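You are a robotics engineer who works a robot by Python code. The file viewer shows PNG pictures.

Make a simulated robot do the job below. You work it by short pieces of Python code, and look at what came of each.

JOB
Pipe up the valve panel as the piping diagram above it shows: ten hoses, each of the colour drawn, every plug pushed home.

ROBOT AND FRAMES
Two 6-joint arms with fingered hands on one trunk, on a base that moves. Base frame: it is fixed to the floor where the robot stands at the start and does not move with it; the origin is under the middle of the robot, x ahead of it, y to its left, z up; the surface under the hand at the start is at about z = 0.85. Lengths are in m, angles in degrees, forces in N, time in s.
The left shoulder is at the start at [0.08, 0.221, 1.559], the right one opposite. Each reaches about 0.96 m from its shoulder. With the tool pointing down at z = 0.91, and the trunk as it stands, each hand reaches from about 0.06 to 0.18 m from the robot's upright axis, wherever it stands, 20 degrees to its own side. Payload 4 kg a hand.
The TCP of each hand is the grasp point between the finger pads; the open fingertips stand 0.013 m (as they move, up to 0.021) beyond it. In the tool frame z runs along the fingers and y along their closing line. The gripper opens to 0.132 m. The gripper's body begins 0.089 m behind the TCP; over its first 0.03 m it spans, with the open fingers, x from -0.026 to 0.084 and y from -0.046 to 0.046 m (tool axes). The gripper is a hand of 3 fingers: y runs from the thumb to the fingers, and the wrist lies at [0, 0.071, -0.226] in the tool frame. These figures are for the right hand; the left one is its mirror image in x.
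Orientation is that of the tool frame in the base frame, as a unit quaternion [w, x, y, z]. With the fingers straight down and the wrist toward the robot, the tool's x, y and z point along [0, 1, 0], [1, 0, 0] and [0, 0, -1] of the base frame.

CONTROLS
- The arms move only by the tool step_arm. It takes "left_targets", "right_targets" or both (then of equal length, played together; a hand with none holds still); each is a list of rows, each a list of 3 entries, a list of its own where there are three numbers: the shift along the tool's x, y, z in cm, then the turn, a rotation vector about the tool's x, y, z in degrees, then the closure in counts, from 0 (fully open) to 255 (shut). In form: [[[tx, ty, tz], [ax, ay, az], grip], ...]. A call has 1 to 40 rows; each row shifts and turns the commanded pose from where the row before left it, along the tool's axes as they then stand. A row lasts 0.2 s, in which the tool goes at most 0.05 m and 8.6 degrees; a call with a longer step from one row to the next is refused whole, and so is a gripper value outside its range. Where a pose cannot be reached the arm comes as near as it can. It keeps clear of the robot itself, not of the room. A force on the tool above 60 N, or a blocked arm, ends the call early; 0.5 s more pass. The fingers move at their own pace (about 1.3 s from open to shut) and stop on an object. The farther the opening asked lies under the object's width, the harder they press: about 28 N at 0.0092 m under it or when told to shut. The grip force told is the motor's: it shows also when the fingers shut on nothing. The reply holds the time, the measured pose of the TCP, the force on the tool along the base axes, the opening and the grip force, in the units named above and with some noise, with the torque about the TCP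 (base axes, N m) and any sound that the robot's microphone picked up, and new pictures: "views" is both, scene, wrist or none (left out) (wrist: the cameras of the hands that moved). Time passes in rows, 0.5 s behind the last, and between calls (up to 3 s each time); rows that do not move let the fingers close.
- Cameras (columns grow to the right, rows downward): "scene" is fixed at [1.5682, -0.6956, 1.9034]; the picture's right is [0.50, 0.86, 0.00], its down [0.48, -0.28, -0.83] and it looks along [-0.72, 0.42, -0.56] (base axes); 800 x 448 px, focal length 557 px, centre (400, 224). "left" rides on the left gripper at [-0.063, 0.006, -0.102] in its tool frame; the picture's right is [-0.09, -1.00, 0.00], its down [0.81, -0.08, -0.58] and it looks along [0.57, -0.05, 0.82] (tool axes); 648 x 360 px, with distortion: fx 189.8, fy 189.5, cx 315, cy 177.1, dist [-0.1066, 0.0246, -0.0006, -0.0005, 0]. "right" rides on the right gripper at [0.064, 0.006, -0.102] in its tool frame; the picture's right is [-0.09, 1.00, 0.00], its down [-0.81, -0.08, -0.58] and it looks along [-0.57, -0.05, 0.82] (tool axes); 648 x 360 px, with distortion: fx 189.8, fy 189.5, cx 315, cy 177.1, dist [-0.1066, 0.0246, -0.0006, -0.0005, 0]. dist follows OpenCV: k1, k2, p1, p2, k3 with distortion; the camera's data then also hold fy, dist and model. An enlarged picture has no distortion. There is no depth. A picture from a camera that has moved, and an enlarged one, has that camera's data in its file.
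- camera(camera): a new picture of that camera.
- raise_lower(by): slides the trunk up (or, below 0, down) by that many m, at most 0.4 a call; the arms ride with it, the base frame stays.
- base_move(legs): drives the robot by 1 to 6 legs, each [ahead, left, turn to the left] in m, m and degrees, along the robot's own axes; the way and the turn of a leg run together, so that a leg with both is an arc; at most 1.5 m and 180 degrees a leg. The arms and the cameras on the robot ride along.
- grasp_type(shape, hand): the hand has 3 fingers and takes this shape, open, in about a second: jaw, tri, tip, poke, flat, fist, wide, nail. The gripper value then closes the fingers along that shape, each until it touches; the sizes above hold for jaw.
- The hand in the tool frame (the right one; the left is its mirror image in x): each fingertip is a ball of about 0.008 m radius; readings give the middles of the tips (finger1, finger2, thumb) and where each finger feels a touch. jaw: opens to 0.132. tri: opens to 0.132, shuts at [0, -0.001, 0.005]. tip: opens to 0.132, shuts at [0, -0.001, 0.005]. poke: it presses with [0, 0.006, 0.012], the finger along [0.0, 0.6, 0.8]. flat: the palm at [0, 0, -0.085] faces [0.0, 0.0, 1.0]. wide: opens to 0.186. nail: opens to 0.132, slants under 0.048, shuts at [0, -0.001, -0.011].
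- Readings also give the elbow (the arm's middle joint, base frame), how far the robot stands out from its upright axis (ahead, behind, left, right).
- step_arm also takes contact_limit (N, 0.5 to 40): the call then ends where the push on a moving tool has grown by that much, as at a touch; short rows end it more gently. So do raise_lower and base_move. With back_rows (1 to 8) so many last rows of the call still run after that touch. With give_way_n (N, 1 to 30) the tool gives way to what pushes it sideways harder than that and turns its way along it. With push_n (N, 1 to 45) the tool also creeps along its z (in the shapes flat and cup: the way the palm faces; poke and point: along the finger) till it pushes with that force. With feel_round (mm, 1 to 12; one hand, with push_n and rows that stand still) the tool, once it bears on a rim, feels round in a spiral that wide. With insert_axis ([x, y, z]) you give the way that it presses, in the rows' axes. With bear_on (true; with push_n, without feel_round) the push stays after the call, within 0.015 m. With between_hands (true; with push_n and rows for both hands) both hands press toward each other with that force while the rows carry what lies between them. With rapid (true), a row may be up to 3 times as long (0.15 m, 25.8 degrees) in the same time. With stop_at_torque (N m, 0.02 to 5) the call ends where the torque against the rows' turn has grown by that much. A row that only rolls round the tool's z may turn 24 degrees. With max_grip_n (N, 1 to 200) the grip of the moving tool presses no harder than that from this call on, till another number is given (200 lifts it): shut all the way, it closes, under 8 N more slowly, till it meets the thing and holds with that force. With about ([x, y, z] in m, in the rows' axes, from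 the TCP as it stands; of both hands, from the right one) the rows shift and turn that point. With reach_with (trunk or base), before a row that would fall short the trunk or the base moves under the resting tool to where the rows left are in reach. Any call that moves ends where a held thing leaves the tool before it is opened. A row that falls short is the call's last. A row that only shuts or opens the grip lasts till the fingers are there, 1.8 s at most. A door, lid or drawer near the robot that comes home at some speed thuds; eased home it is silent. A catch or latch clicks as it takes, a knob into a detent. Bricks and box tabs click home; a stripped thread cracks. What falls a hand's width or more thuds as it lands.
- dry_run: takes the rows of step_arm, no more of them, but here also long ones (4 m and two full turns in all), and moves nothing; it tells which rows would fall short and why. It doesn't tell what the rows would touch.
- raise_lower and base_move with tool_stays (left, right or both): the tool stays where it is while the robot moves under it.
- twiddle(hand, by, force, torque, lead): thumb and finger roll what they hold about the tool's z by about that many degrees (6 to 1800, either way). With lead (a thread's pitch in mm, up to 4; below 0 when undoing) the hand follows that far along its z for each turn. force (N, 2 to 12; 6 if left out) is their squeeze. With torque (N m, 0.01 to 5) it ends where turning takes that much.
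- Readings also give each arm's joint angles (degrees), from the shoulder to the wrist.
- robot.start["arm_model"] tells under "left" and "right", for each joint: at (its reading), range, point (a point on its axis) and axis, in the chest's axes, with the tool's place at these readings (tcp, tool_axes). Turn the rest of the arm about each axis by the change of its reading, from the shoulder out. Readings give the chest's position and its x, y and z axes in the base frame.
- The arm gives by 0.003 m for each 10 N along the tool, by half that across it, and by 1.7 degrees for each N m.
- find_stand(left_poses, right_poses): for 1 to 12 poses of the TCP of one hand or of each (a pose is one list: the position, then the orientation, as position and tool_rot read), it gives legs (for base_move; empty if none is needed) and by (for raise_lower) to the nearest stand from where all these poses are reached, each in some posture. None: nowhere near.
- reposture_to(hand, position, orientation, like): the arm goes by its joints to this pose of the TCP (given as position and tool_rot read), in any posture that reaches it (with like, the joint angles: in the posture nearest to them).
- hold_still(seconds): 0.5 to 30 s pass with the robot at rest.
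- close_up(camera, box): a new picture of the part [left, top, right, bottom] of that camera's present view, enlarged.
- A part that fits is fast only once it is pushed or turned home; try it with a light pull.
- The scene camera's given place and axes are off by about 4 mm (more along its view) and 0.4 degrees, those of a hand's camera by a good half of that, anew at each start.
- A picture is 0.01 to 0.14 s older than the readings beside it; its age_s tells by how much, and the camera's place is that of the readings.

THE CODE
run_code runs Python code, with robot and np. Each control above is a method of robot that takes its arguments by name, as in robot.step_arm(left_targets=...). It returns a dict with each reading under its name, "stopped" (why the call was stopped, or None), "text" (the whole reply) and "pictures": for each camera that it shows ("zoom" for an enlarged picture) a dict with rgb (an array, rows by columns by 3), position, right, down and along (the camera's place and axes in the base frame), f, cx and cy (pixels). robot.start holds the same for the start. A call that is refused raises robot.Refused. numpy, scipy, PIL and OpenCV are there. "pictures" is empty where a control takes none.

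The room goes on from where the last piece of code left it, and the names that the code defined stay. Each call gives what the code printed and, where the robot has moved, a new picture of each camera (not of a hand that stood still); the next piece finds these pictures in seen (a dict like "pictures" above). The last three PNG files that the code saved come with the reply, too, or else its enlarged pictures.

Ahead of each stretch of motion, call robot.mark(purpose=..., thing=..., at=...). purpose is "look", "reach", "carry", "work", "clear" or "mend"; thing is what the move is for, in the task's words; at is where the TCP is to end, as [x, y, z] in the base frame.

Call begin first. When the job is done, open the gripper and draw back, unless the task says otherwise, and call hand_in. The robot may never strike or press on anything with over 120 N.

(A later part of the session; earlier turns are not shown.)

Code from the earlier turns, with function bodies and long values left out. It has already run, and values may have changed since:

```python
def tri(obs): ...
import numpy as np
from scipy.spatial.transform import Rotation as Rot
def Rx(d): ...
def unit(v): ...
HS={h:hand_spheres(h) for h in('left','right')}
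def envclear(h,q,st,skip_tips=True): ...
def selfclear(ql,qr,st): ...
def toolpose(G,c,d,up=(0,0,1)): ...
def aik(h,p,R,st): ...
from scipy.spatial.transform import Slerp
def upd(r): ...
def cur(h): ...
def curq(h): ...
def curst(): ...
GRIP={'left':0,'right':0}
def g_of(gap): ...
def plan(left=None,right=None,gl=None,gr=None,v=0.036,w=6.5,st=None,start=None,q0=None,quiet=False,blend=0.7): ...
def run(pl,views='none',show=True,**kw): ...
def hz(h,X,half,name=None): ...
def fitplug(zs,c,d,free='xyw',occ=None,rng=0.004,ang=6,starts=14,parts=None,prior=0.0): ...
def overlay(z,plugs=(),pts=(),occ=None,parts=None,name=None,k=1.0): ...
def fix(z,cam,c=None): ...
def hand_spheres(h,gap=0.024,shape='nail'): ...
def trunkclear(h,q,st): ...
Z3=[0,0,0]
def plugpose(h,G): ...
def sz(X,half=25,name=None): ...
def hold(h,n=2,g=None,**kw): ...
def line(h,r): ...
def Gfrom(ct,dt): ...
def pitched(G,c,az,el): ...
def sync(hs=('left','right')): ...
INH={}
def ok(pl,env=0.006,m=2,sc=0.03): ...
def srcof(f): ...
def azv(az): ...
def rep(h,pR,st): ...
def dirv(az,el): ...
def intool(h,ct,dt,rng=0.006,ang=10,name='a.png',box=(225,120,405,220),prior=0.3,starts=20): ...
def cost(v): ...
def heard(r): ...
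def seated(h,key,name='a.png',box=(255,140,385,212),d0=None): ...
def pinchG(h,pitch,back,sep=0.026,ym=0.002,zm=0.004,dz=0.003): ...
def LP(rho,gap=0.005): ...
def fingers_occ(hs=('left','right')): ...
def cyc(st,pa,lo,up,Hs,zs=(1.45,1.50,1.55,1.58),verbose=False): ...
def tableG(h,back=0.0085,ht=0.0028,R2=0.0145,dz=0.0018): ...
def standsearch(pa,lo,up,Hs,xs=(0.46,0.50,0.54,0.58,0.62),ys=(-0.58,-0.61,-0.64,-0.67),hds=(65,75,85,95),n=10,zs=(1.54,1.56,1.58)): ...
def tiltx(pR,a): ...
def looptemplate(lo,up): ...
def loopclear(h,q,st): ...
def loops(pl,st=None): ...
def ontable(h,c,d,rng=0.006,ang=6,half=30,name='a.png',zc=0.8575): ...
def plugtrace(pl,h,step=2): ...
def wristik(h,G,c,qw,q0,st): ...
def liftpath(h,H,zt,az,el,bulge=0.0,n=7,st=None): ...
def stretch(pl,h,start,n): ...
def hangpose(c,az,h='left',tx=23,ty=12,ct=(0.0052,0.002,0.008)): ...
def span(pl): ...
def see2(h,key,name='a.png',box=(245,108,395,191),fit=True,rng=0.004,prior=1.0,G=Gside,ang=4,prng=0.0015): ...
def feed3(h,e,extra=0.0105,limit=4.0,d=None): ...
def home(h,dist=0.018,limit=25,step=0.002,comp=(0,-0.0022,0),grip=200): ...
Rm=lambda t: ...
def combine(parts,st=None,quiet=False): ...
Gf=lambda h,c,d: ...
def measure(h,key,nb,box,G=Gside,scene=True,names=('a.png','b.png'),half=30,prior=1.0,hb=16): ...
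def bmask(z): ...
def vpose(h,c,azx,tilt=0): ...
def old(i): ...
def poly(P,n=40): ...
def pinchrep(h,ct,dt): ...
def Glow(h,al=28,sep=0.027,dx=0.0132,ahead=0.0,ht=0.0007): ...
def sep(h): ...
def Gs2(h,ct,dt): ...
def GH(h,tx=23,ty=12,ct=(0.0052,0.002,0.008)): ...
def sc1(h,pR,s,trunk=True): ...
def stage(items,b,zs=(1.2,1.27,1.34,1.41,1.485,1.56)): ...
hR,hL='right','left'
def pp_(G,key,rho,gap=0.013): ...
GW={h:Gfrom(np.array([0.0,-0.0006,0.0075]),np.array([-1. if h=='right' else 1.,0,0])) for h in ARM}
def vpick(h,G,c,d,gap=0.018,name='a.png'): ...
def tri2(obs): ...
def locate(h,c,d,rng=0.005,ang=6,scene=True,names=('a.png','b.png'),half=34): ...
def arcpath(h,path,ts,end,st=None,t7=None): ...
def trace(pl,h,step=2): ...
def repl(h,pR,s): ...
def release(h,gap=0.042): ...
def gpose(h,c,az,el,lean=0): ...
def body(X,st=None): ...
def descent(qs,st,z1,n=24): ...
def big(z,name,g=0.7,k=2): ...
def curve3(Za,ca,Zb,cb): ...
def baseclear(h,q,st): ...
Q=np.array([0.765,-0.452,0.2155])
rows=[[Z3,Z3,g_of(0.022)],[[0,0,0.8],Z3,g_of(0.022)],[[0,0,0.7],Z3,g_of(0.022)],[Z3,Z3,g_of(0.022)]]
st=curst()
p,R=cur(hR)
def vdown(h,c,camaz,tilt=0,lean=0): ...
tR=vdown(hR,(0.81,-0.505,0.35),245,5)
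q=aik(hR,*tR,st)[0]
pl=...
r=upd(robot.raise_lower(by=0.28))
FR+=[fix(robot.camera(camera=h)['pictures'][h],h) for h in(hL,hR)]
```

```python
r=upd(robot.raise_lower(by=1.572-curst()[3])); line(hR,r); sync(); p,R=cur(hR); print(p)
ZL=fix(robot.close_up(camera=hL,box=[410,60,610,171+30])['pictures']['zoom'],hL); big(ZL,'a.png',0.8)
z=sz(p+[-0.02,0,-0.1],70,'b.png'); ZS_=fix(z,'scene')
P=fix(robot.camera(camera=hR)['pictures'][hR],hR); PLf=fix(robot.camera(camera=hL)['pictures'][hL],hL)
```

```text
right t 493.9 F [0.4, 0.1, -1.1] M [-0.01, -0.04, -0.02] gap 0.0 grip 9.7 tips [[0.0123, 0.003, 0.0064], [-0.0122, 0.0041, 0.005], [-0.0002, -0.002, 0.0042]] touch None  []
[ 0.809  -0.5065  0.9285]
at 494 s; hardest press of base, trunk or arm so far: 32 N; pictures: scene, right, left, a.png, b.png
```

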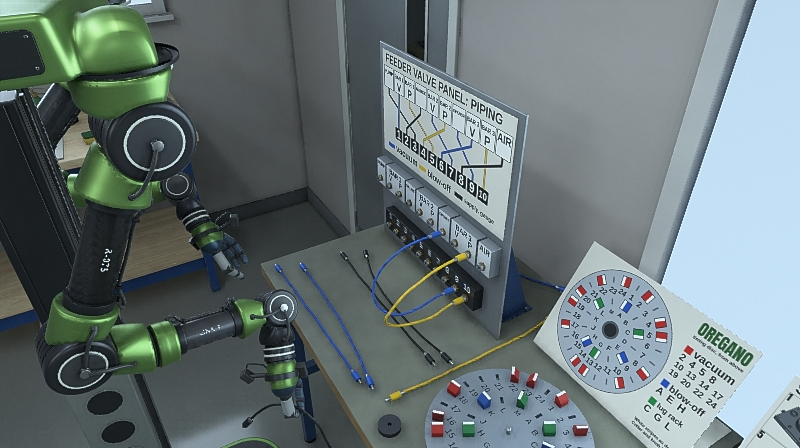

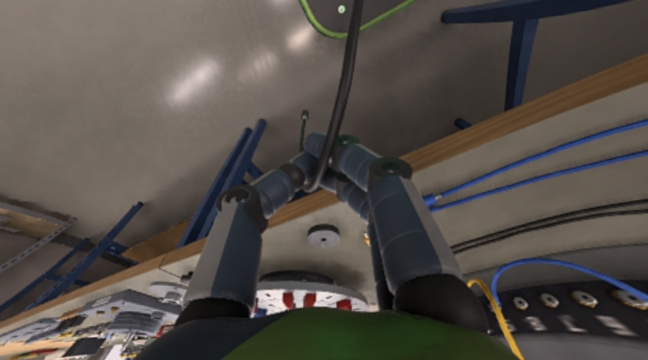

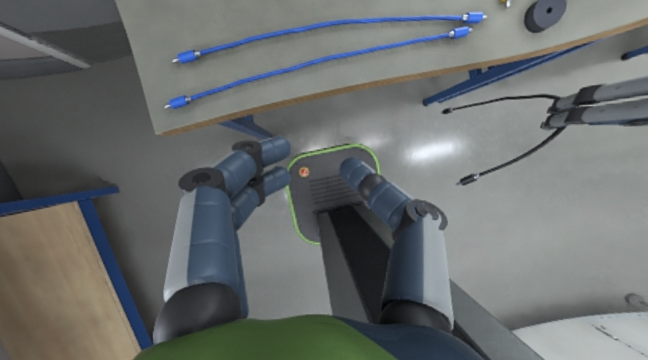

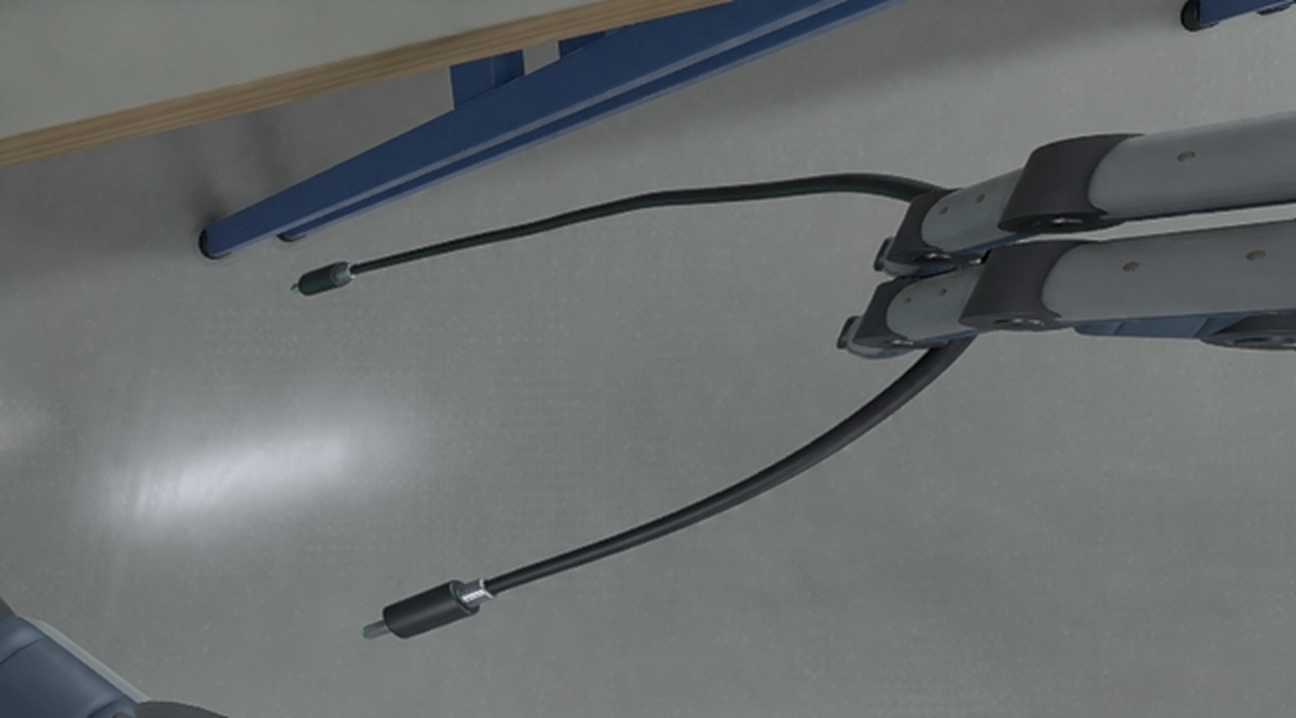

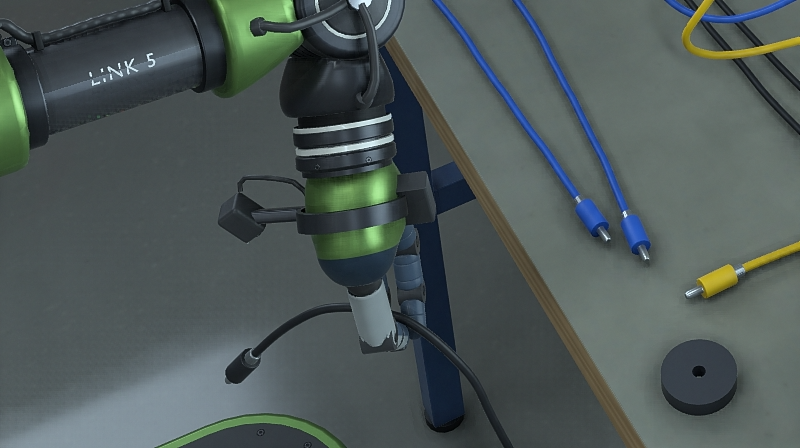

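```python
A_,eA=tri([(ZL,432/2,611/2),(ZS_,240,368)]); B_,eB=tri([(ZL,323/2,278/2),(P,304,117)])
cA,dA,s_=fitplug([ZL,ZS_],A_,unit((-0.3,-0.3,-1)),'xyzwp',occ=None,rng=0.005,ang=20,starts=40); print('A',A_,eA,cA,dA,s_)
zq=fix(hz(hR,B_,30),hR); cB,dB,s_=fitplug([ZL,zq],B_,unit((0,0,-1)),'xyzwp',occ=None,rng=0.005,ang=15,starts=40); print('B',B_,eB,cB,dB,s_)
p,R=cur(hR); print('in tool A',(R.T@(cA-p)).round(3),(R.T@dA).round(2),'B',(R.T@(cB-p)).round(3),(R.T@dB).round(2))
overlay(ZL,[(cA,dA),(cB,dB)],name='a.png'); overlay(ZS_,[(cA,dA)],name='b.png'); overlay(zq,[(cB,dB)],name='c.png')
```

```text
A [ 0.7215 -0.5944  0.8454] [1.668020672227037e-05, 1.6680206722156265e-05] [ 0.7206 -0.5926  0.8458] [-0.4002 -0.426  -0.8114] 0.7647733206684854
B [ 0.8683 -0.4432  0.6388] [0.00197628708726935, 0.0019762870872693118] [ 0.8637 -0.4448  0.6437] [-0.0013 -0.0012 -1.    ] 0.6563249300165841
in tool A [0.122 0.044 0.072] [0.62 0.18 0.76] B [-0.054 -0.023  0.291] [0.09 0.   1.  ]
at 494 s; hardest press of base, trunk or arm so far: 32 N; pictures: a.png, b.png, c.png
```

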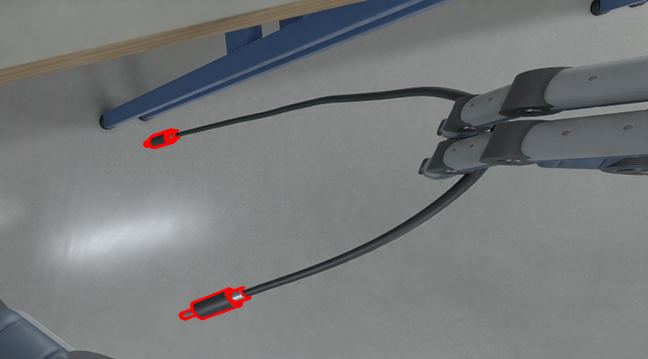

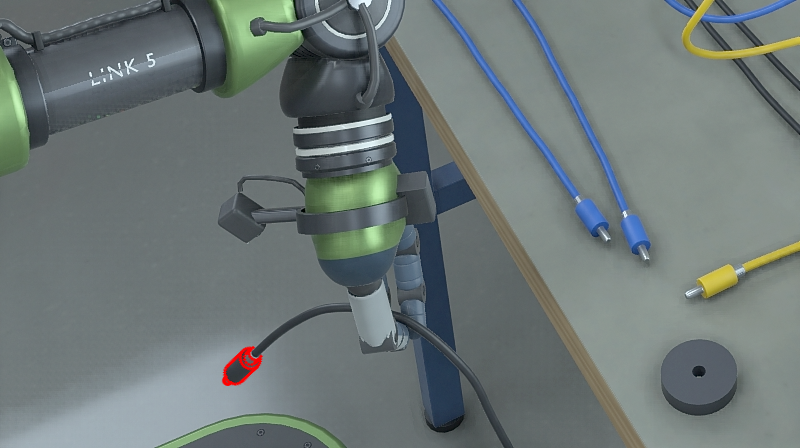

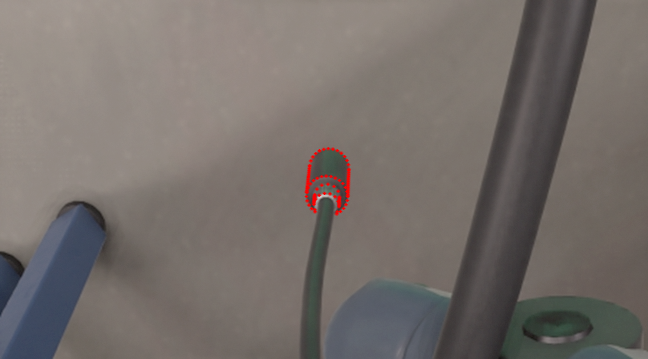

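```python
st=curst(); HS[hL]=hand_spheres(hL,0.03,'jaw'); out=[]
def ringpose(c,az,lean):
    """right hand, groove along az (camera that way), leaning to the right by lean"""
    x=azv(az); z=np.array([0,0,-1.]); R_=np.stack([x,np.cross(z,x),z],1); Rl=Rot.from_rotvec(x*np.radians(lean)).as_matrix()@R_
    return np.array(c)+0.012*Rl[:,2],Rl
print(ringpose((0.5,-0.35,0.98),90,50)[1].round(2))
for x in(0.36,0.42,0.48):
 for y in(-0.39,-0.35):
  for zr in(0.975,1.01):
   for az in(80,95,110,125):
    for lean in(45,60,75):
        ring=np.array([x,y,zr]); pR=ringpose(ring,az,lean); qR=aik(hR,*pR,st)
        if not qR: continue
        a=ring+0.125*azv(az)-[0,0,0.083]; pLq=toolpose(GH(hL,tx=20),a,dirv(az,-54)); qL=aik(hL,*pLq,st)
        if not qL: continue
        vR,vL=sc1(hR,pR,st),sc1(hL,pLq,st); c=selfclear(qL[0],qR[0],st); lc=min(loopclear(hR,qR[0],st)[0],loopclear(hL,qL[0],st)[0]); e=min(envclear(hR,qR[0],st)[0],envclear(hL,qL[0],st)[0])
        out.append((round(min(vR,vL,c*400,lc*600,e*600)),ring.tolist(),az,lean,round(vR),round(vL),round(c,3),lc,round(e,3),np.round(qR[0]).astype(int).tolist(),np.round(qL[0]).astype(int).tolist()))
for o in sorted(out,key=lambda t:-t[0])[:12]: print(o)
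```

```text
[[ 0.    0.64 -0.77]
 [ 1.   -0.    0.  ]
 [ 0.   -0.77 -0.64]]
(4, [0.36, -0.39, 0.975], 80, 75, 21, 14, np.float64(0.01), 0.172, np.float64(0.043), [-40, -2, 54, 141, -74, 34], [-6, -11, 95, 31, -71, 76])
(4, [0.36, -0.39, 0.975], 95, 75, 27, 13, np.float64(0.01), 0.115, np.float64(0.043), [-33, 7, 44, 126, -87, 44], [-3, -12, 96, 28, -65, 88])
(4, [0.36, -0.39, 1.01], 80, 75, 20, 13, np.float64(0.01), 0.175, np.float64(0.078), [-40, -6, 67, 139, -68, 39], [-6, -12, 102, 30, -76, 79])
(4, [0.36, -0.39, 1.01], 95, 75, 26, 12, np.float64(0.01), 0.12, np.float64(0.078), [-33, 1, 59, 125, -82, 52], [-3, -13, 102, 27, -70, 91])
(4, [0.36, -0.39, 1.01], 110, 75, 18, 10, np.float64(0.01), 0.071, np.float64(0.078), [-30, 12, 45, 116, -97, 57], [-1, -14, 103, 22, -65, 103])
(4, [0.36, -0.35, 0.975], 80, 75, 26, 22, np.float64(0.01), 0.133, np.float64(0.043), [-35, 4, 48, 138, -77, 36], [-5, -5, 89, 31, -72, 76])
(4, [0.36, -0.35, 0.975], 95, 75, 15, 21, np.float64(0.01), 0.077, np.float64(0.043), [-30, 15, 32, 124, -91, 42], [-3, -6, 90, 28, -66, 88])
(4, [0.36, -0.35, 1.01], 80, 75, 23, 21, np.float64(0.01), 0.137, np.float64(0.078), [-35, -1, 61, 136, -70, 42], [-5, -6, 96, 30, -77, 79])
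(4, [0.36, -0.35, 1.01], 95, 75, 30, 19, np.float64(0.01), 0.082, np.float64(0.078), [-30, 7, 51, 123, -85, 52], [-3, -7, 97, 27, -71, 90])
(4, [0.36, -0.35, 1.01], 110, 75, 14, 17, np.float64(0.01), 0.038, np.float64(0.078), [-28, 21, 31, 113, -101, 53], [-1, -8, 98, 22, -66, 103])
(4, [0.42, -0.39, 0.975], 80, 75, 20, 17, np.float64(0.01), 0.145, np.float64(0.043), [-29, -7, 60, 133, -79, 40], [-17, -9, 93, 28, -66, 87])
(4, [0.42, -0.39, 0.975], 95, 75, 22, 16, np.float64(0.01), 0.113, np.float64(0.043), [-23, 2, 51, 120, -93, 49], [-14, -10, 94, 24, -60, 99])
at 494 s; hardest press of base, trunk or arm so far: 32 N; pictures: none, as the robot has not moved
```

```python
sync(); st=curst(); p,R=cur(hR)
def ringp(c,az,lean):
    x=azv(az); z=np.array([0,0,-1.]); R_=np.stack([x,np.cross(z,x),z],1); Rl=Rot.from_rotvec(x*np.radians(-lean)).as_matrix()@R_
    return np.array(c)+0.008*Rl[:,2],Rl,'l'
print(ringp((0,0,0),190,40)[1].round(2))
for c,az,ln in(((0.79,-0.49,1.06),225,28),((0.76,-0.46,1.175),205,50),((0.70,-0.34,1.185),195,52),((0.665,-0.272,1.17),192,52),((0.58,-0.268,1.085),190,45),((0.47,-0.262,0.96),190,32)):
    print(c,repl(hR,ringp(c,az,ln)[:2],st))
aL=toolpose(GW[hL],(0.348,-0.24,0.88),dirv(172,-50)); print(rep(hL,aL,st),rep(hL,(aL[0]-0.04*aL[1][:,2],aL[1]),st),selfclear(aik(hL,*aL,st)[0],aik(hR,*ringp((0.47,-0.262,0.96),190,32)[:2],st)[0],st))
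```

```text
[[-0.98 -0.13 -0.11]
 [-0.17  0.75  0.63]
 [ 0.    0.64 -0.77]]
(0.79, -0.49, 1.06) [25, -38, 139, -12, -105, -74] m7/J2 env 0.224 table tr -0.06 loop 0.278 L9
(0.76, -0.46, 1.175) [35, -45, 156, 9, -106, -59] m-8/J2 env 0.320 table tr -0.11 loop 0.302 L9
(0.7, -0.34, 1.185) [-8, -25, 148, 2, -111, -8] m-1/J2 env 0.316 table tr 0.04 loop 0.219 L9
(0.665, -0.272, 1.17) [-16, -13, 137, 0, -112, 2] m3/J4 env 0.267 U7 tr 0.04 loop 0.167 L9
(0.58, -0.268, 1.085) [-31, -8, 120, -2, -107, 19] m8/J4 env 0.218 table tr 0.05 loop 0.102 L8
(0.47, -0.262, 0.96) [-41, 7, 85, 4, -99, 30] m16/J4 env 0.098 table tr 0.08 loop 0.137 L8
Traceback (most recent call last):
  File "code274", line 8, in <module>
    aL=toolpose(GW[hL],(0.348,-0.24,0.88),dirv(172,-50)); print(rep(hL,aL,st),rep(hL,(aL[0]-0.04*aL[1][:,2],aL[1]),st),selfclear(aik(hL,*aL,st)[0],aik(hR,*ringp((0.47,-0.262,0.96),190,32)[:2],st)[0],st))
                                                                                                                                 ~~~~~~~~~~~~~~^^^
IndexError: list index out of range
at 494 s; hardest press of base, trunk or arm so far: 32 N; pictures: none, as the robot has not moved
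```

```python
for c in((0.74,-0.47,1.03),(0.66,-0.44,1.11),(0.60,-0.425,1.18),(0.56,-0.425,1.18),(0.61,-0.35,1.185),(0.645,-0.28,1.165),(0.57,-0.275,1.09),(0.49,-0.27,1.0)):
    o=[(round(sc1(hR,ringp(c,az,ln)[:2],st)),az,ln) for az in range(180,246,10) for ln in range(10,81,10)]; o.sort(reverse=True); print(c,o[:7])
for a in((0.365,-0.25,0.92),(0.365,-0.28,0.90)):
  for az in(165,180,195):
    aL=toolpose(GW[hL],a,dirv(az,-52)); print(a,az,rep(hL,aL,st),rep(hL,(aL[0]-0.04*aL[1][:,2],aL[1]),st))
```

```text
(0.74, -0.47, 1.03) [(6, 200, 80), (3, 180, 70), (2, 180, 60), (0, 240, 20), (0, 210, 50), (0, 190, 70), (-1, 240, 30)]
(0.66, -0.44, 1.11) [(1, 180, 80), (0, 190, 80), (-1, 210, 80), (-1, 200, 80), (-2, 240, 70), (-4, 230, 70), (-4, 180, 70)]
(0.6, -0.425, 1.18) [(-7, 180, 80), (-9, 240, 80), (-9, 190, 80), (-11, 230, 80), (-11, 200, 80), (-11, 180, 70), (-12, 220, 80)]
(0.56, -0.425, 1.18) [(-3, 180, 80), (-6, 190, 80), (-7, 180, 70), (-9, 240, 80), (-9, 200, 80), (-10, 210, 80), (-10, 190, 70)]
(0.61, -0.35, 1.185) [(-3, 240, 80), (-6, 230, 80), (-6, 180, 80), (-7, 240, 70), (-8, 220, 80), (-8, 190, 80), (-9, 240, 60)]
(0.645, -0.28, 1.165) [(5, 240, 70), (4, 240, 80), (3, 240, 60), (2, 230, 80), (1, 230, 70), (1, 220, 80), (0, 180, 80)]
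(0.57, -0.275, 1.09) [(17, 180, 80), (15, 220, 80), (15, 190, 80), (14, 240, 60), (14, 230, 80), (14, 210, 80), (14, 200, 80)]
(0.49, -0.27, 1.0) [(30, 200, 80), (29, 210, 80), (27, 190, 80), (26, 210, 70), (26, 200, 70), (25, 220, 80), (25, 190, 70)]
(0.365, -0.25, 0.92) 165 none [17, 35, 25, 14, -121, -50] m-5/J4 env 0.087 U0 tr 0.30
(0.365, -0.25, 0.92) 180 [18, 23, 42, 28, -121, -35] m-5/J4 env 0.066 table tr 0.23 [21, 22, 48, 26, -127, -35] m-11/J4 env 0.091 table tr 0.23
(0.365, -0.25, 0.92) 195 [21, 13, 57, 39, -119, -21] m-3/J4 env 0.066 table tr 0.18 [25, 12, 63, 38, -125, -21] m-10/J4 env 0.091 table tr 0.17
(0.365, -0.28, 0.9) 165 [14, 31, 24, 15, -115, -49] m0/J4 env 0.046 table tr 0.27 [18, 29, 32, 13, -122, -51] m-7/J4 env 0.071 table tr 0.26
(0.365, -0.28, 0.9) 180 [19, 19, 44, 27, -120, -36] m-4/J4 env 0.046 table tr 0.21 [23, 18, 51, 24, -126, -38] m-10/J4 env 0.071 table tr 0.20
(0.365, -0.28, 0.9) 195 [22, 10, 57, 37, -118, -24] m-2/J4 env 0.046 table tr 0.16 [27, 8, 64, 35, -124, -25] m-9/J4 env 0.071 table tr 0.15
at 494 s; hardest press of base, trunk or arm so far: 32 N; pictures: none, as the robot has not moved
```

```python
GD={'W':Gfrom(np.array([0.0,-0.0006,0.0055]),np.array([1.,0,0])),'V':Gfrom(np.array([0.0,-0.0006,0.0055]),np.array([-1.,0,0]))}
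HS[hL]=hand_spheres(hL,0.03,'jaw'); out=[]
for x in(0.66,0.73,0.80):
 for y in(-0.51,-0.47):
  for zr in(0.85,0.93,1.0):
   for az in(200,215,230,245):
    for ln in(0,15,30,45):
        ring=np.array([x,y,zr]); pR=ringp(ring,az,ln)[:2]; vR=sc1(hR,pR,st)
        if vR<8: continue
        qR=aik(hR,*pR,st)[0]
        if envclear(hR,qR,st)[0]<0.02: continue
        a=ring+0.123*azv(az-20)-[0,0,0.09]; d=dirv(az-18,-54); Bq=ring-0.08*azv(az-20)
        if Bq[1]>-0.425: continue
        for g in 'WV':
          for ro in range(-180,180,20):
            up=Rot.from_rotvec(d*np.radians(ro)).as_matrix()@np.array([0,0,1.]); pLq=toolpose(GD[g],a,d,up); vL=min(sc1(hL,pLq,st),sc1(hL,(pLq[0]-0.04*pLq[1][:,2],pLq[1]),st))
            if vL<8: continue
            qL=aik(hL,*pLq,st)[0]; c=selfclear(qL,qR,st); e=envclear(hL,qL,st)[0]
            out.append((round(min(vR,vL,c*400,e*600)),ring.tolist(),az,ln,g,ro,round(vR),round(vL),round(c,3),round(e,3),np.round(qR).astype(int).tolist(),np.round(qL).astype(int).tolist(),pLq[1][:,2].round(2).tolist()))
out.sort(key=lambda t:-t[0])
for g in 'WV':
    for o in [o for o in out if o[4]==g][:7]: print(o)
```

```text
(27, [0.66, -0.47, 0.85], 215, 30, 'W', -20, 32, 27, np.float64(0.106), np.float64(0.093), [-27, -30, 99, -2, -79, -9], [-33, -18, 52, 91, -48, -34], [0.63, 0.55, -0.55])
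(27, [0.66, -0.47, 0.85], 215, 45, 'W', -20, 30, 27, np.float64(0.113), np.float64(0.093), [-22, -36, 98, 2, -57, -15], [-33, -18, 52, 91, -48, -34], [0.63, 0.55, -0.55])
(25, [0.66, -0.47, 0.85], 200, 30, 'W', -40, 33, 25, np.float64(0.094), np.float64(0.068), [-32, -30, 99, 2, -79, 10], [-34, -16, 47, 101, -40, -51], [0.6, 0.66, -0.45])
(25, [0.66, -0.47, 0.85], 200, 45, 'W', -40, 30, 25, np.float64(0.094), np.float64(0.068), [-38, -36, 98, -2, -57, 17], [-34, -16, 47, 101, -40, -51], [0.6, 0.66, -0.45])
(24, [0.66, -0.47, 0.85], 230, 30, 'W', 0, 30, 24, np.float64(0.111), np.float64(0.117), [-23, -29, 99, -5, -78, -27], [-33, -17, 49, 91, -57, -28], [0.69, 0.43, -0.59])
(21, [0.73, -0.51, 0.85], 200, 15, 'W', -20, 21, 22, np.float64(0.099), np.float64(0.094), [-12, -31, 100, -4, -94, -9], [-41, -10, 47, 83, -52, -31], [0.75, 0.37, -0.55])
(21, [0.73, -0.51, 0.85], 215, 15, 'W', 0, 22, 21, np.float64(0.11), np.float64(0.101), [-13, -31, 100, -10, -93, -22], [-41, -9, 44, 85, -61, -26], [0.77, 0.24, -0.59])
(19, [0.66, -0.47, 0.85], 215, 30, 'V', 0, 32, 19, np.float64(0.113), np.float64(0.072), [-27, -30, 99, -2, -79, -9], [-79, -18, 50, -106, -49, 30], [0.77, 0.24, -0.59])
(19, [0.66, -0.47, 0.85], 215, 45, 'V', 0, 30, 19, np.float64(0.115), np.float64(0.072), [-22, -36, 98, 2, -57, -15], [-79, -18, 50, -106, -49, 30], [0.77, 0.24, -0.59])
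(19, [0.66, -0.47, 0.85], 230, 30, 'V', 20, 30, 19, np.float64(0.115), np.float64(0.097), [-23, -29, 99, -5, -78, -27], [-79, -19, 53, -105, -39, 37], [0.83, 0.11, -0.55])
(19, [0.66, -0.47, 0.85], 230, 45, 'V', 20, 20, 19, np.float64(0.116), np.float64(0.097), [-9, -34, 97, 4, -60, -45], [-79, -19, 53, -105, -39, 37], [0.83, 0.11, -0.55])
(18, [0.66, -0.47, 0.85], 200, 30, 'V', -20, 33, 18, np.float64(0.111), np.float64(0.048), [-32, -30, 99, 2, -79, 10], [-77, -11, 36, -115, -61, 34], [0.75, 0.37, -0.55])
(18, [0.66, -0.47, 0.85], 200, 45, 'V', -20, 30, 18, np.float64(0.114), np.float64(0.048), [-38, -36, 98, -2, -57, 17], [-77, -11, 36, -115, -61, 34], [0.75, 0.37, -0.55])
(18, [0.66, -0.47, 0.85], 230, 15, 'V', 20, 18, 19, np.float64(0.113), np.float64(0.097), [-31, -22, 95, -9, -97, -20], [-79, -19, 53, -105, -39, 37], [0.83, 0.11, -0.55])
at 494 s; hardest press of base, trunk or arm so far: 32 N; pictures: none, as the robot has not moved
```

```python
ring=np.array([0.66,-0.475,0.86]); az=222; tR=ringp(ring,az,28); a=ring+0.123*azv(az-20)-[0,0,0.09]; d=dirv(az-18,-54)
def perp(h,G,c,d,zwant):
    """side grasp on a plug in the air, the tool's z as near to zwant as it can be"""
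    return toolpose(G,np.array(c),unit(d),-np.array(zwant,float))
gp=perp(hL,GD['W'],a,d,(0.65,0.5,-0.57)); pre=(gp[0]-0.05*gp[1][:,2],gp[1])
plR=plan(right=[tR],v=0.014,w=3); plL=plan(left=[(*pre,'j')],gl=g_of(0.034),v=0.03,w=7); pl=combine({hR:(plR,0),hL:(plL,0)}); ok(pl)
robot.mark(purpose='mend',thing='black hose: left hand takes its short end',at=gp[0].tolist())
r=run(pl,show=False); line(hR,r); sync()
P=robot.camera(camera=hL)['pictures'][hL]; big(P,'c.png',0.8); z=sz(a,40,'b.png')
```

```text
right 15 rows {'margin': (15.6, 1, 'J4'), 'env': (0.07, 14, 2, 'table'), 'trunk': 0.048, 'jump': 3} end [-27. -30. 101.  -3. -83. -16.]
arm-arm (0.153, 14)
left 11 rows {'margin': (11.9, 0, 'J2'), 'env': (0.111, 7, 9, 'table'), 'trunk': 0.059, 'jump': 13} end [-20. -30.  69.  77. -60. -25.]
arm-arm (0.21, 0)
15 rows, arm-arm (0.135, 14)
right t 497.5 F [-0.3, 0.4, 0.3] M [0.0, -0.01, -0.01] gap 0.0 grip 10.0 tips [[0.0123, 0.003, 0.0064], [-0.0122, 0.0041, 0.005], [-0.0002, -0.002, 0.0042]] touch None  []
at 500 s; hardest press of base, trunk or arm so far: 32 N; pictures: scene, right, left, c.png, b.png
```

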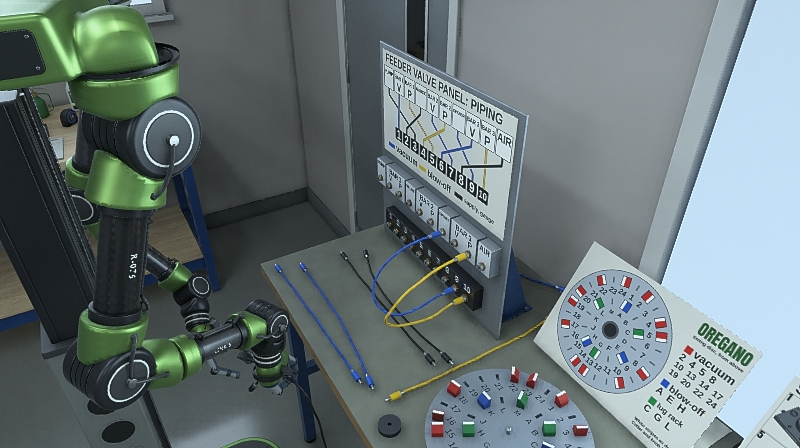

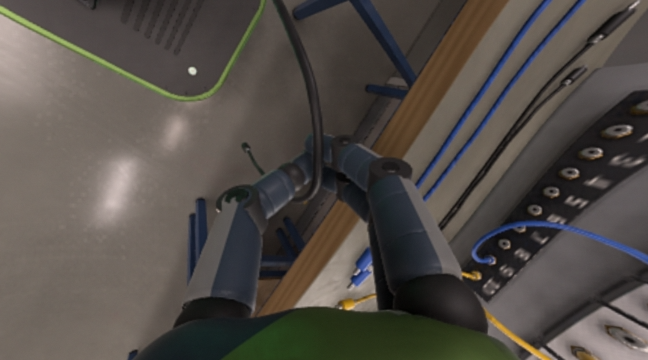

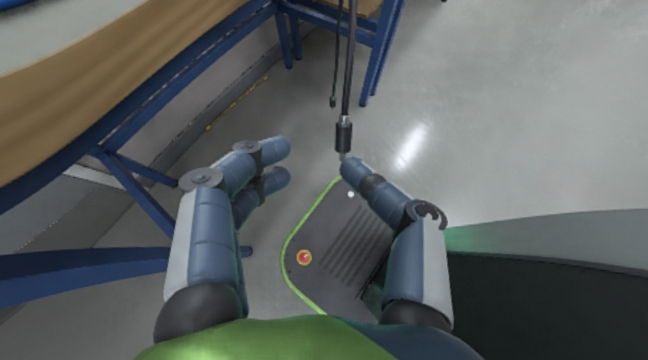

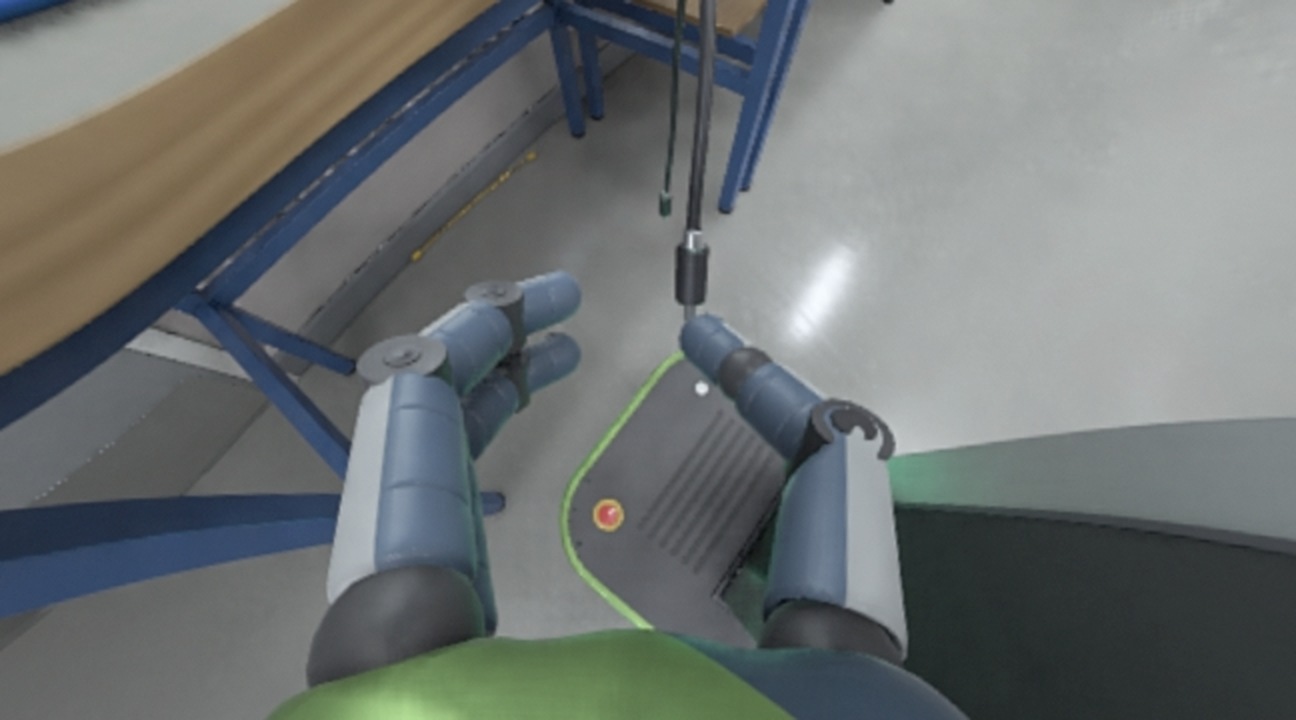

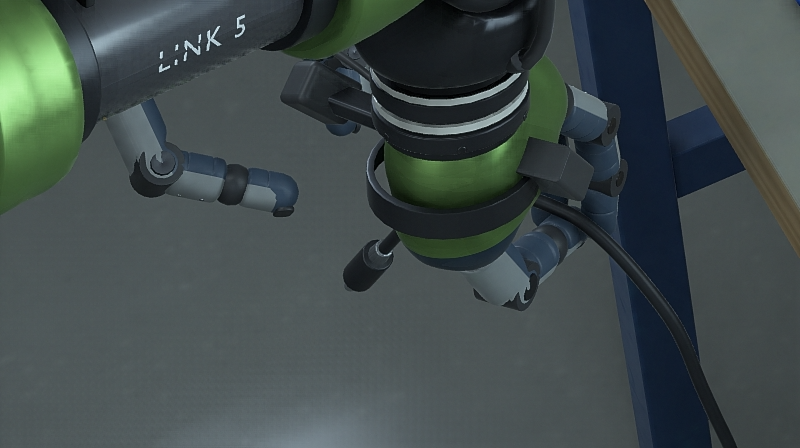

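```python
PLf=fix(robot.camera(camera=hL)['pictures'][hL],hL); g,e_=tri([(PLf,345.5,137),(fix(z,'scene'),366,268)]); print(g,e_)
A1,A2=locate(hL,g,dirv(210,-54),ang=12,half=28); A1b,A2b=locate(hL,*A2,half=28)
```

```text
[ 0.5612 -0.5418  0.7645] [0.00014481329660712676, 0.0001448132966070532]
hand  [ 0.5601 -0.5403  0.7638] [-0.418 -0.319 -0.851] 0.58
joint [ 0.5603 -0.5402  0.7637] [-0.45  -0.335 -0.827] 0.52
hand  [ 0.5601 -0.5404  0.7639] [-0.417 -0.318 -0.851] 0.57
joint [ 0.5603 -0.5402  0.7637] [-0.45  -0.335 -0.827] 0.51
at 502 s; hardest press of base, trunk or arm so far: 32 N; pictures: b.png, a.png
```

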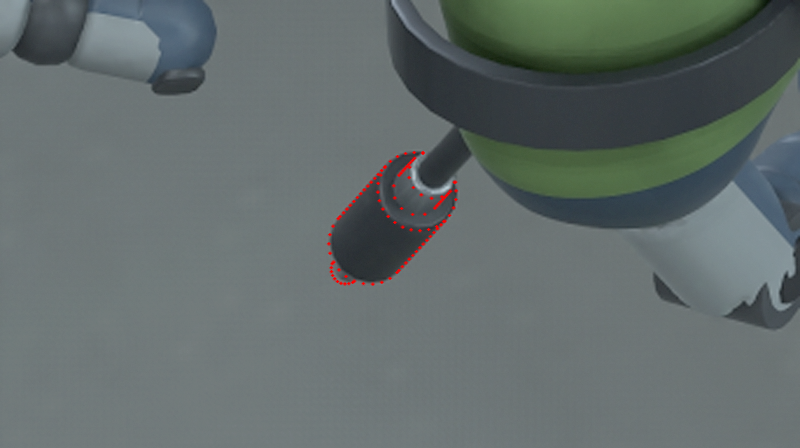

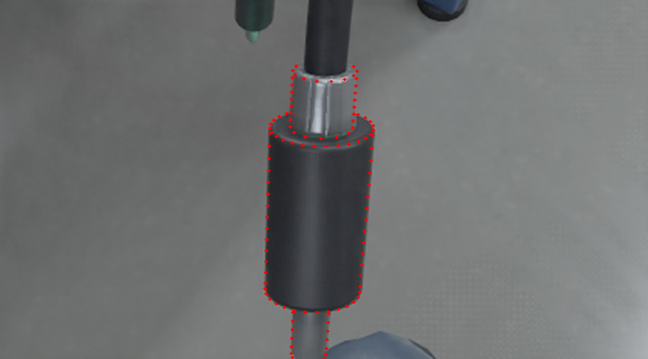

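```python
cA,dA=(A1[0]+A2[0])/2,unit(A1[1]+A2[1]); gp=perp(hL,GD['W'],cA,dA,cur(hL)[1][:,2])
pl=plan(left=[(gp[0]-0.022*gp[1][:,2],gp[1],'l'),(*gp,'l')],gl=g_of(0.028),v=0.014,w=4); ok(pl)
r=run(pl,show=False); line(hL,r); sync((hL,)); p,R=cur(hL)
ct,dt,_=intool(hL,R.T@(cA-p),R.T@dA,rng=0.003,ang=5,box=(250,120,390,198),name='a.png'); pinchrep(hL,ct,dt)
```

```text
left 7 rows {'margin': (36.7, 0, 'J1'), 'env': (0.129, 6, 9, 'table'), 'trunk': 0.052, 'jump': 16} end [-56. -18.  47. 125. -45. -41.]
arm-arm (0.114, 6)
left t 504.1 F [0.2, -0.6, -0.4] M [0.04, -0.02, 0.03] gap 0.0283 grip 0.1 tips [[-0.0108, 0.0213, 0.0051], [0.0122, 0.0225, 0.0056], [0.0004, -0.0231, 0.0045]] touch None  []
left in tool [ 1.1 -1.   3.6] dir [ 1.    -0.     0.023] score 0.6
f1 axial -11.9 radial [-0.  22.3  1.8] 22.4
f2 axial 11.1 radial [-0.  23.5  1.8] 23.6
th axial -0.7 radial [ -0.  -22.1   0.9] 22.1
at 505 s; hardest press of base, trunk or arm so far: 32 N; pictures: scene, left, a.png
```

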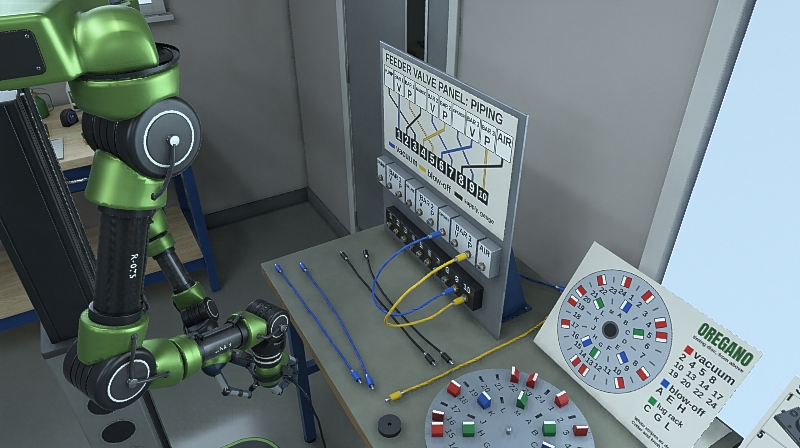

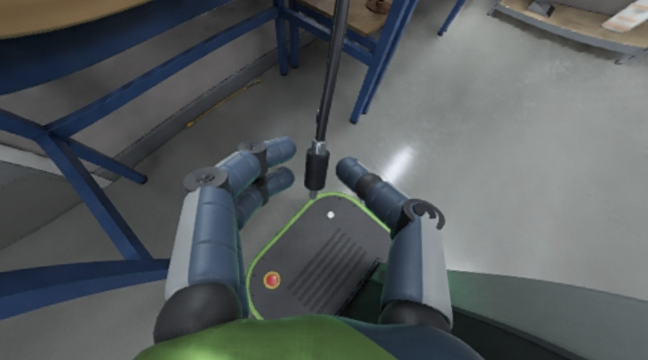

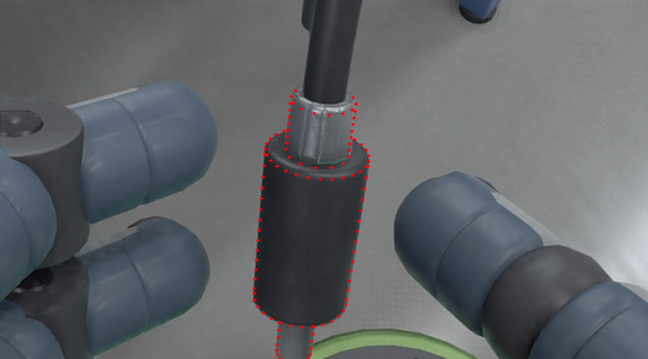

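```python
GRIP[hL]=255; r=upd(robot.step_arm(left_targets=[[[0.07,0,-0.2],Z3,g_of(0.02)],[Z3,Z3,255]],max_grip_n=10)); line(hL,r); sync()
ct,dt,_=intool(hL,(0.0004,-0.0006,0.0056),dt,rng=0.003,ang=5,box=(250,120,390,198),name='a.png'); pinchrep(hL,ct,dt)
INH[hL]=Gfrom(ct,dt); HS[hL]=hand_spheres(hL,0.011,'jaw'); st=curst(); c0,d0,_=plugpose(hL,INH[hL]); print(c0,d0,curq(hL))
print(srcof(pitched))
for c in((0.56,-0.38,1.25),(0.58,-0.36,1.28),(0.60,-0.36,1.22)):
    for az,el in((90,60),(60,60),(90,80),(45,80)): print(c,az,el,rep(hL,pitched(INH[hL],c,az,el),st))
```

```text
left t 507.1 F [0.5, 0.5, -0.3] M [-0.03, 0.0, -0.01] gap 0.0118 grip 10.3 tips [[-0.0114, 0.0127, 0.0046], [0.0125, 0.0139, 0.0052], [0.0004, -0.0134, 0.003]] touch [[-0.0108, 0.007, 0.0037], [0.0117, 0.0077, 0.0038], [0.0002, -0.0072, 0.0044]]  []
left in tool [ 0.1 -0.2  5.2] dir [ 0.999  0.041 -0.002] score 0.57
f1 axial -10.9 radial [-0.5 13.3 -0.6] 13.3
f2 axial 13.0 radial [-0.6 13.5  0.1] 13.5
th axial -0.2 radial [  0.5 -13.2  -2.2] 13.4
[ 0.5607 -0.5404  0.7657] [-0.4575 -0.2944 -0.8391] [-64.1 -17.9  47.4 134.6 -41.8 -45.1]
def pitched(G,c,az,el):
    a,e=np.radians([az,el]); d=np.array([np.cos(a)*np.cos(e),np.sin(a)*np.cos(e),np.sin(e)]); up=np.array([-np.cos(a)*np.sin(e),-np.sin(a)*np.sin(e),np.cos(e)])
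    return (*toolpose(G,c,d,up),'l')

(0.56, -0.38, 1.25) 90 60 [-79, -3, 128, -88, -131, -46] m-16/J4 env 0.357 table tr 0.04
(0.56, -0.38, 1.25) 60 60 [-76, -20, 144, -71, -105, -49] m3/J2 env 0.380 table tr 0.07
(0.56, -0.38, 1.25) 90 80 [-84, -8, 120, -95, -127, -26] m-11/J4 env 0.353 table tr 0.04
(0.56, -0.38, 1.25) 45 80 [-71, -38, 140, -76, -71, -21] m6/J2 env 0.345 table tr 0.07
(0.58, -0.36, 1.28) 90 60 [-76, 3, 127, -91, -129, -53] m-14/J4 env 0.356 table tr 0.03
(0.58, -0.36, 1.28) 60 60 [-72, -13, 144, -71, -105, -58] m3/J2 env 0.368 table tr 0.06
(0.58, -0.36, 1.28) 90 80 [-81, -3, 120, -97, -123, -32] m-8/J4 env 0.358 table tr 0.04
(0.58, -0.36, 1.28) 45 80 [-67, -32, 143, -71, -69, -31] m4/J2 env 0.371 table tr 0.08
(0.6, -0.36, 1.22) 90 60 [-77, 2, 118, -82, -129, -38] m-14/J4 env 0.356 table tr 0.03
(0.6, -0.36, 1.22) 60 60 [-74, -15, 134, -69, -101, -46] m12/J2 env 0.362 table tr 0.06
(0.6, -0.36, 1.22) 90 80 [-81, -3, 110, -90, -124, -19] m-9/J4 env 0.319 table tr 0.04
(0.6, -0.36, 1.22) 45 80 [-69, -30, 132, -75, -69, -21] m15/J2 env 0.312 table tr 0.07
at 509 s; hardest press of base, trunk or arm so far: 32 N; pictures: scene, left, a.png
```

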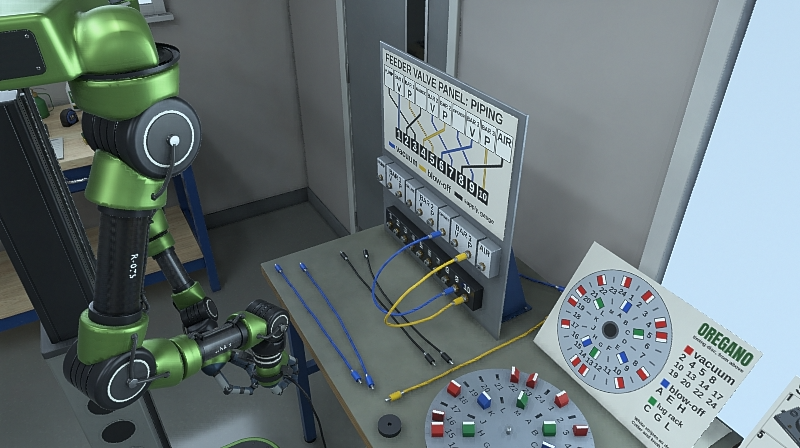

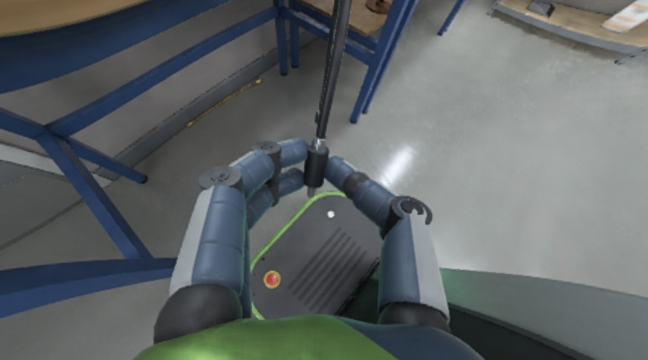

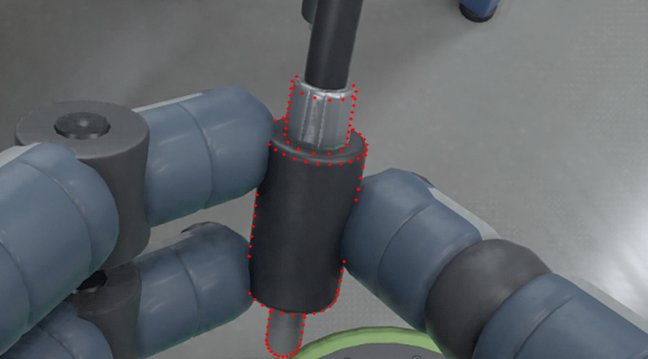

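```python
top=pitched(INH[hL],(0.61,-0.405,1.235),40,72); print(rep(hL,top[:2],st))
pth=[(0.555,-0.53,0.82),(0.545,-0.505,0.89),(0.545,-0.475,0.97),(0.56,-0.445,1.06),(0.585,-0.42,1.15),(0.61,-0.405,1.235)]
W=arcpath(hL,pth,(0.17,0.36,0.55,0.73,0.88,1),top[:2])
pl=plan(left=W,v=0.03,w=8,blend=1.2); trace(pl,hL,3); print([round(selfclear(q,curq(hR),st),2) for q in pl['QQ'][hL]]); print([round(trunkclear(hL,q,st),2) for q in pl['QQ'][hL]])
```

```text
[-78, -31, 140, -69, -78, -34] m7/J2 env 0.354 table tr 0.06
left 26 rows {'margin': (7.3, 25, 'J2'), 'env': (0.113, 6, 2, 'table'), 'trunk': 0.062, 'jump': 13} end [-77. -31. 140. -69. -77. -34.]
arm-arm (0.068, 19)
0 [ 0.56  -0.539  0.771] d [-0.46 -0.26 -0.85] hose side [-0.44 -0.29 -0.85] [-56, -19, 50, 124, -44, -42]
3 [ 0.553 -0.525  0.832] d [-0.51  0.1  -0.85] hose side [-0.49  0.07 -0.87] [-36, -28, 69, 89, -50, -41]
6 [ 0.546 -0.506  0.888] d [-0.57  0.46 -0.68] hose side [-0.56  0.43 -0.71] [-24, -34, 88, 61, -55, -41]
9 [ 0.545 -0.489  0.933] d [-0.54  0.74 -0.4 ] hose side [-0.54  0.72 -0.43] [-25, -37, 103, 39, -58, -39]
12 [ 0.547 -0.473  0.978] d [-0.4   0.91 -0.07] hose side [-0.42  0.9  -0.11] [-31, -38, 115, 20, -61, -38]
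15 [ 0.554 -0.456  1.027] d [-0.19  0.94  0.27] hose side [-0.21  0.95  0.24] [-42, -38, 126, -1, -64, -36]
18 [ 0.566 -0.439  1.082] d [0.03 0.82 0.58] hose side [0.01 0.84 0.55] [-54, -37, 133, -22, -69, -35]
21 [ 0.586 -0.42   1.152] d [0.19 0.54 0.82] hose side [0.16 0.57 0.8 ] [-67, -35, 138, -45, -74, -34]
24 [ 0.608 -0.406  1.228] d [0.23 0.23 0.95] hose side [0.21 0.26 0.94] [-77, -31, 140, -67, -77, -34]
25 [ 0.61  -0.405  1.235] d [0.24 0.2  0.95] hose side [0.21 0.23 0.95] [-77, -31, 140, -69, -77, -34]
[np.float64(0.11), np.float64(0.1), np.float64(0.09), np.float64(0.08), np.float64(0.08), np.float64(0.08), np.float64(0.08), np.float64(0.08), np.float64(0.08), np.float64(0.08), np.float64(0.08), np.float64(0.09), np.float64(0.09), np.float64(0.1), np.float64(0.09), np.float64(0.08), np.float64(0.08), np.float64(0.07), np.float64(0.07), np.float64(0.07), np.float64(0.07), np.float64(0.08), np.float64(0.09), np.float64(0.11), np.float64(0.12), np.float64(0.13)]
[np.float64(0.06), np.float64(0.06), np.float64(0.07), np.float64(0.07), np.float64(0.08), np.float64(0.09), np.float64(0.08), np.float64(0.08), np.float64(0.08), np.float64(0.08), np.float64(0.09), np.float64(0.09), np.float64(0.09), np.float64(0.09), np.float64(0.09), np.float64(0.09), np.float64(0.09), np.float64(0.09), np.float64(0.09), np.float64(0.08), np.float64(0.08), np.float64(0.08), np.float64(0.07), np.float64(0.07), np.float64(0.06), np.float64(0.06)]
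at 509 s; hardest press of base, trunk or arm so far: 32 N; pictures: none, as the robot has not moved
```

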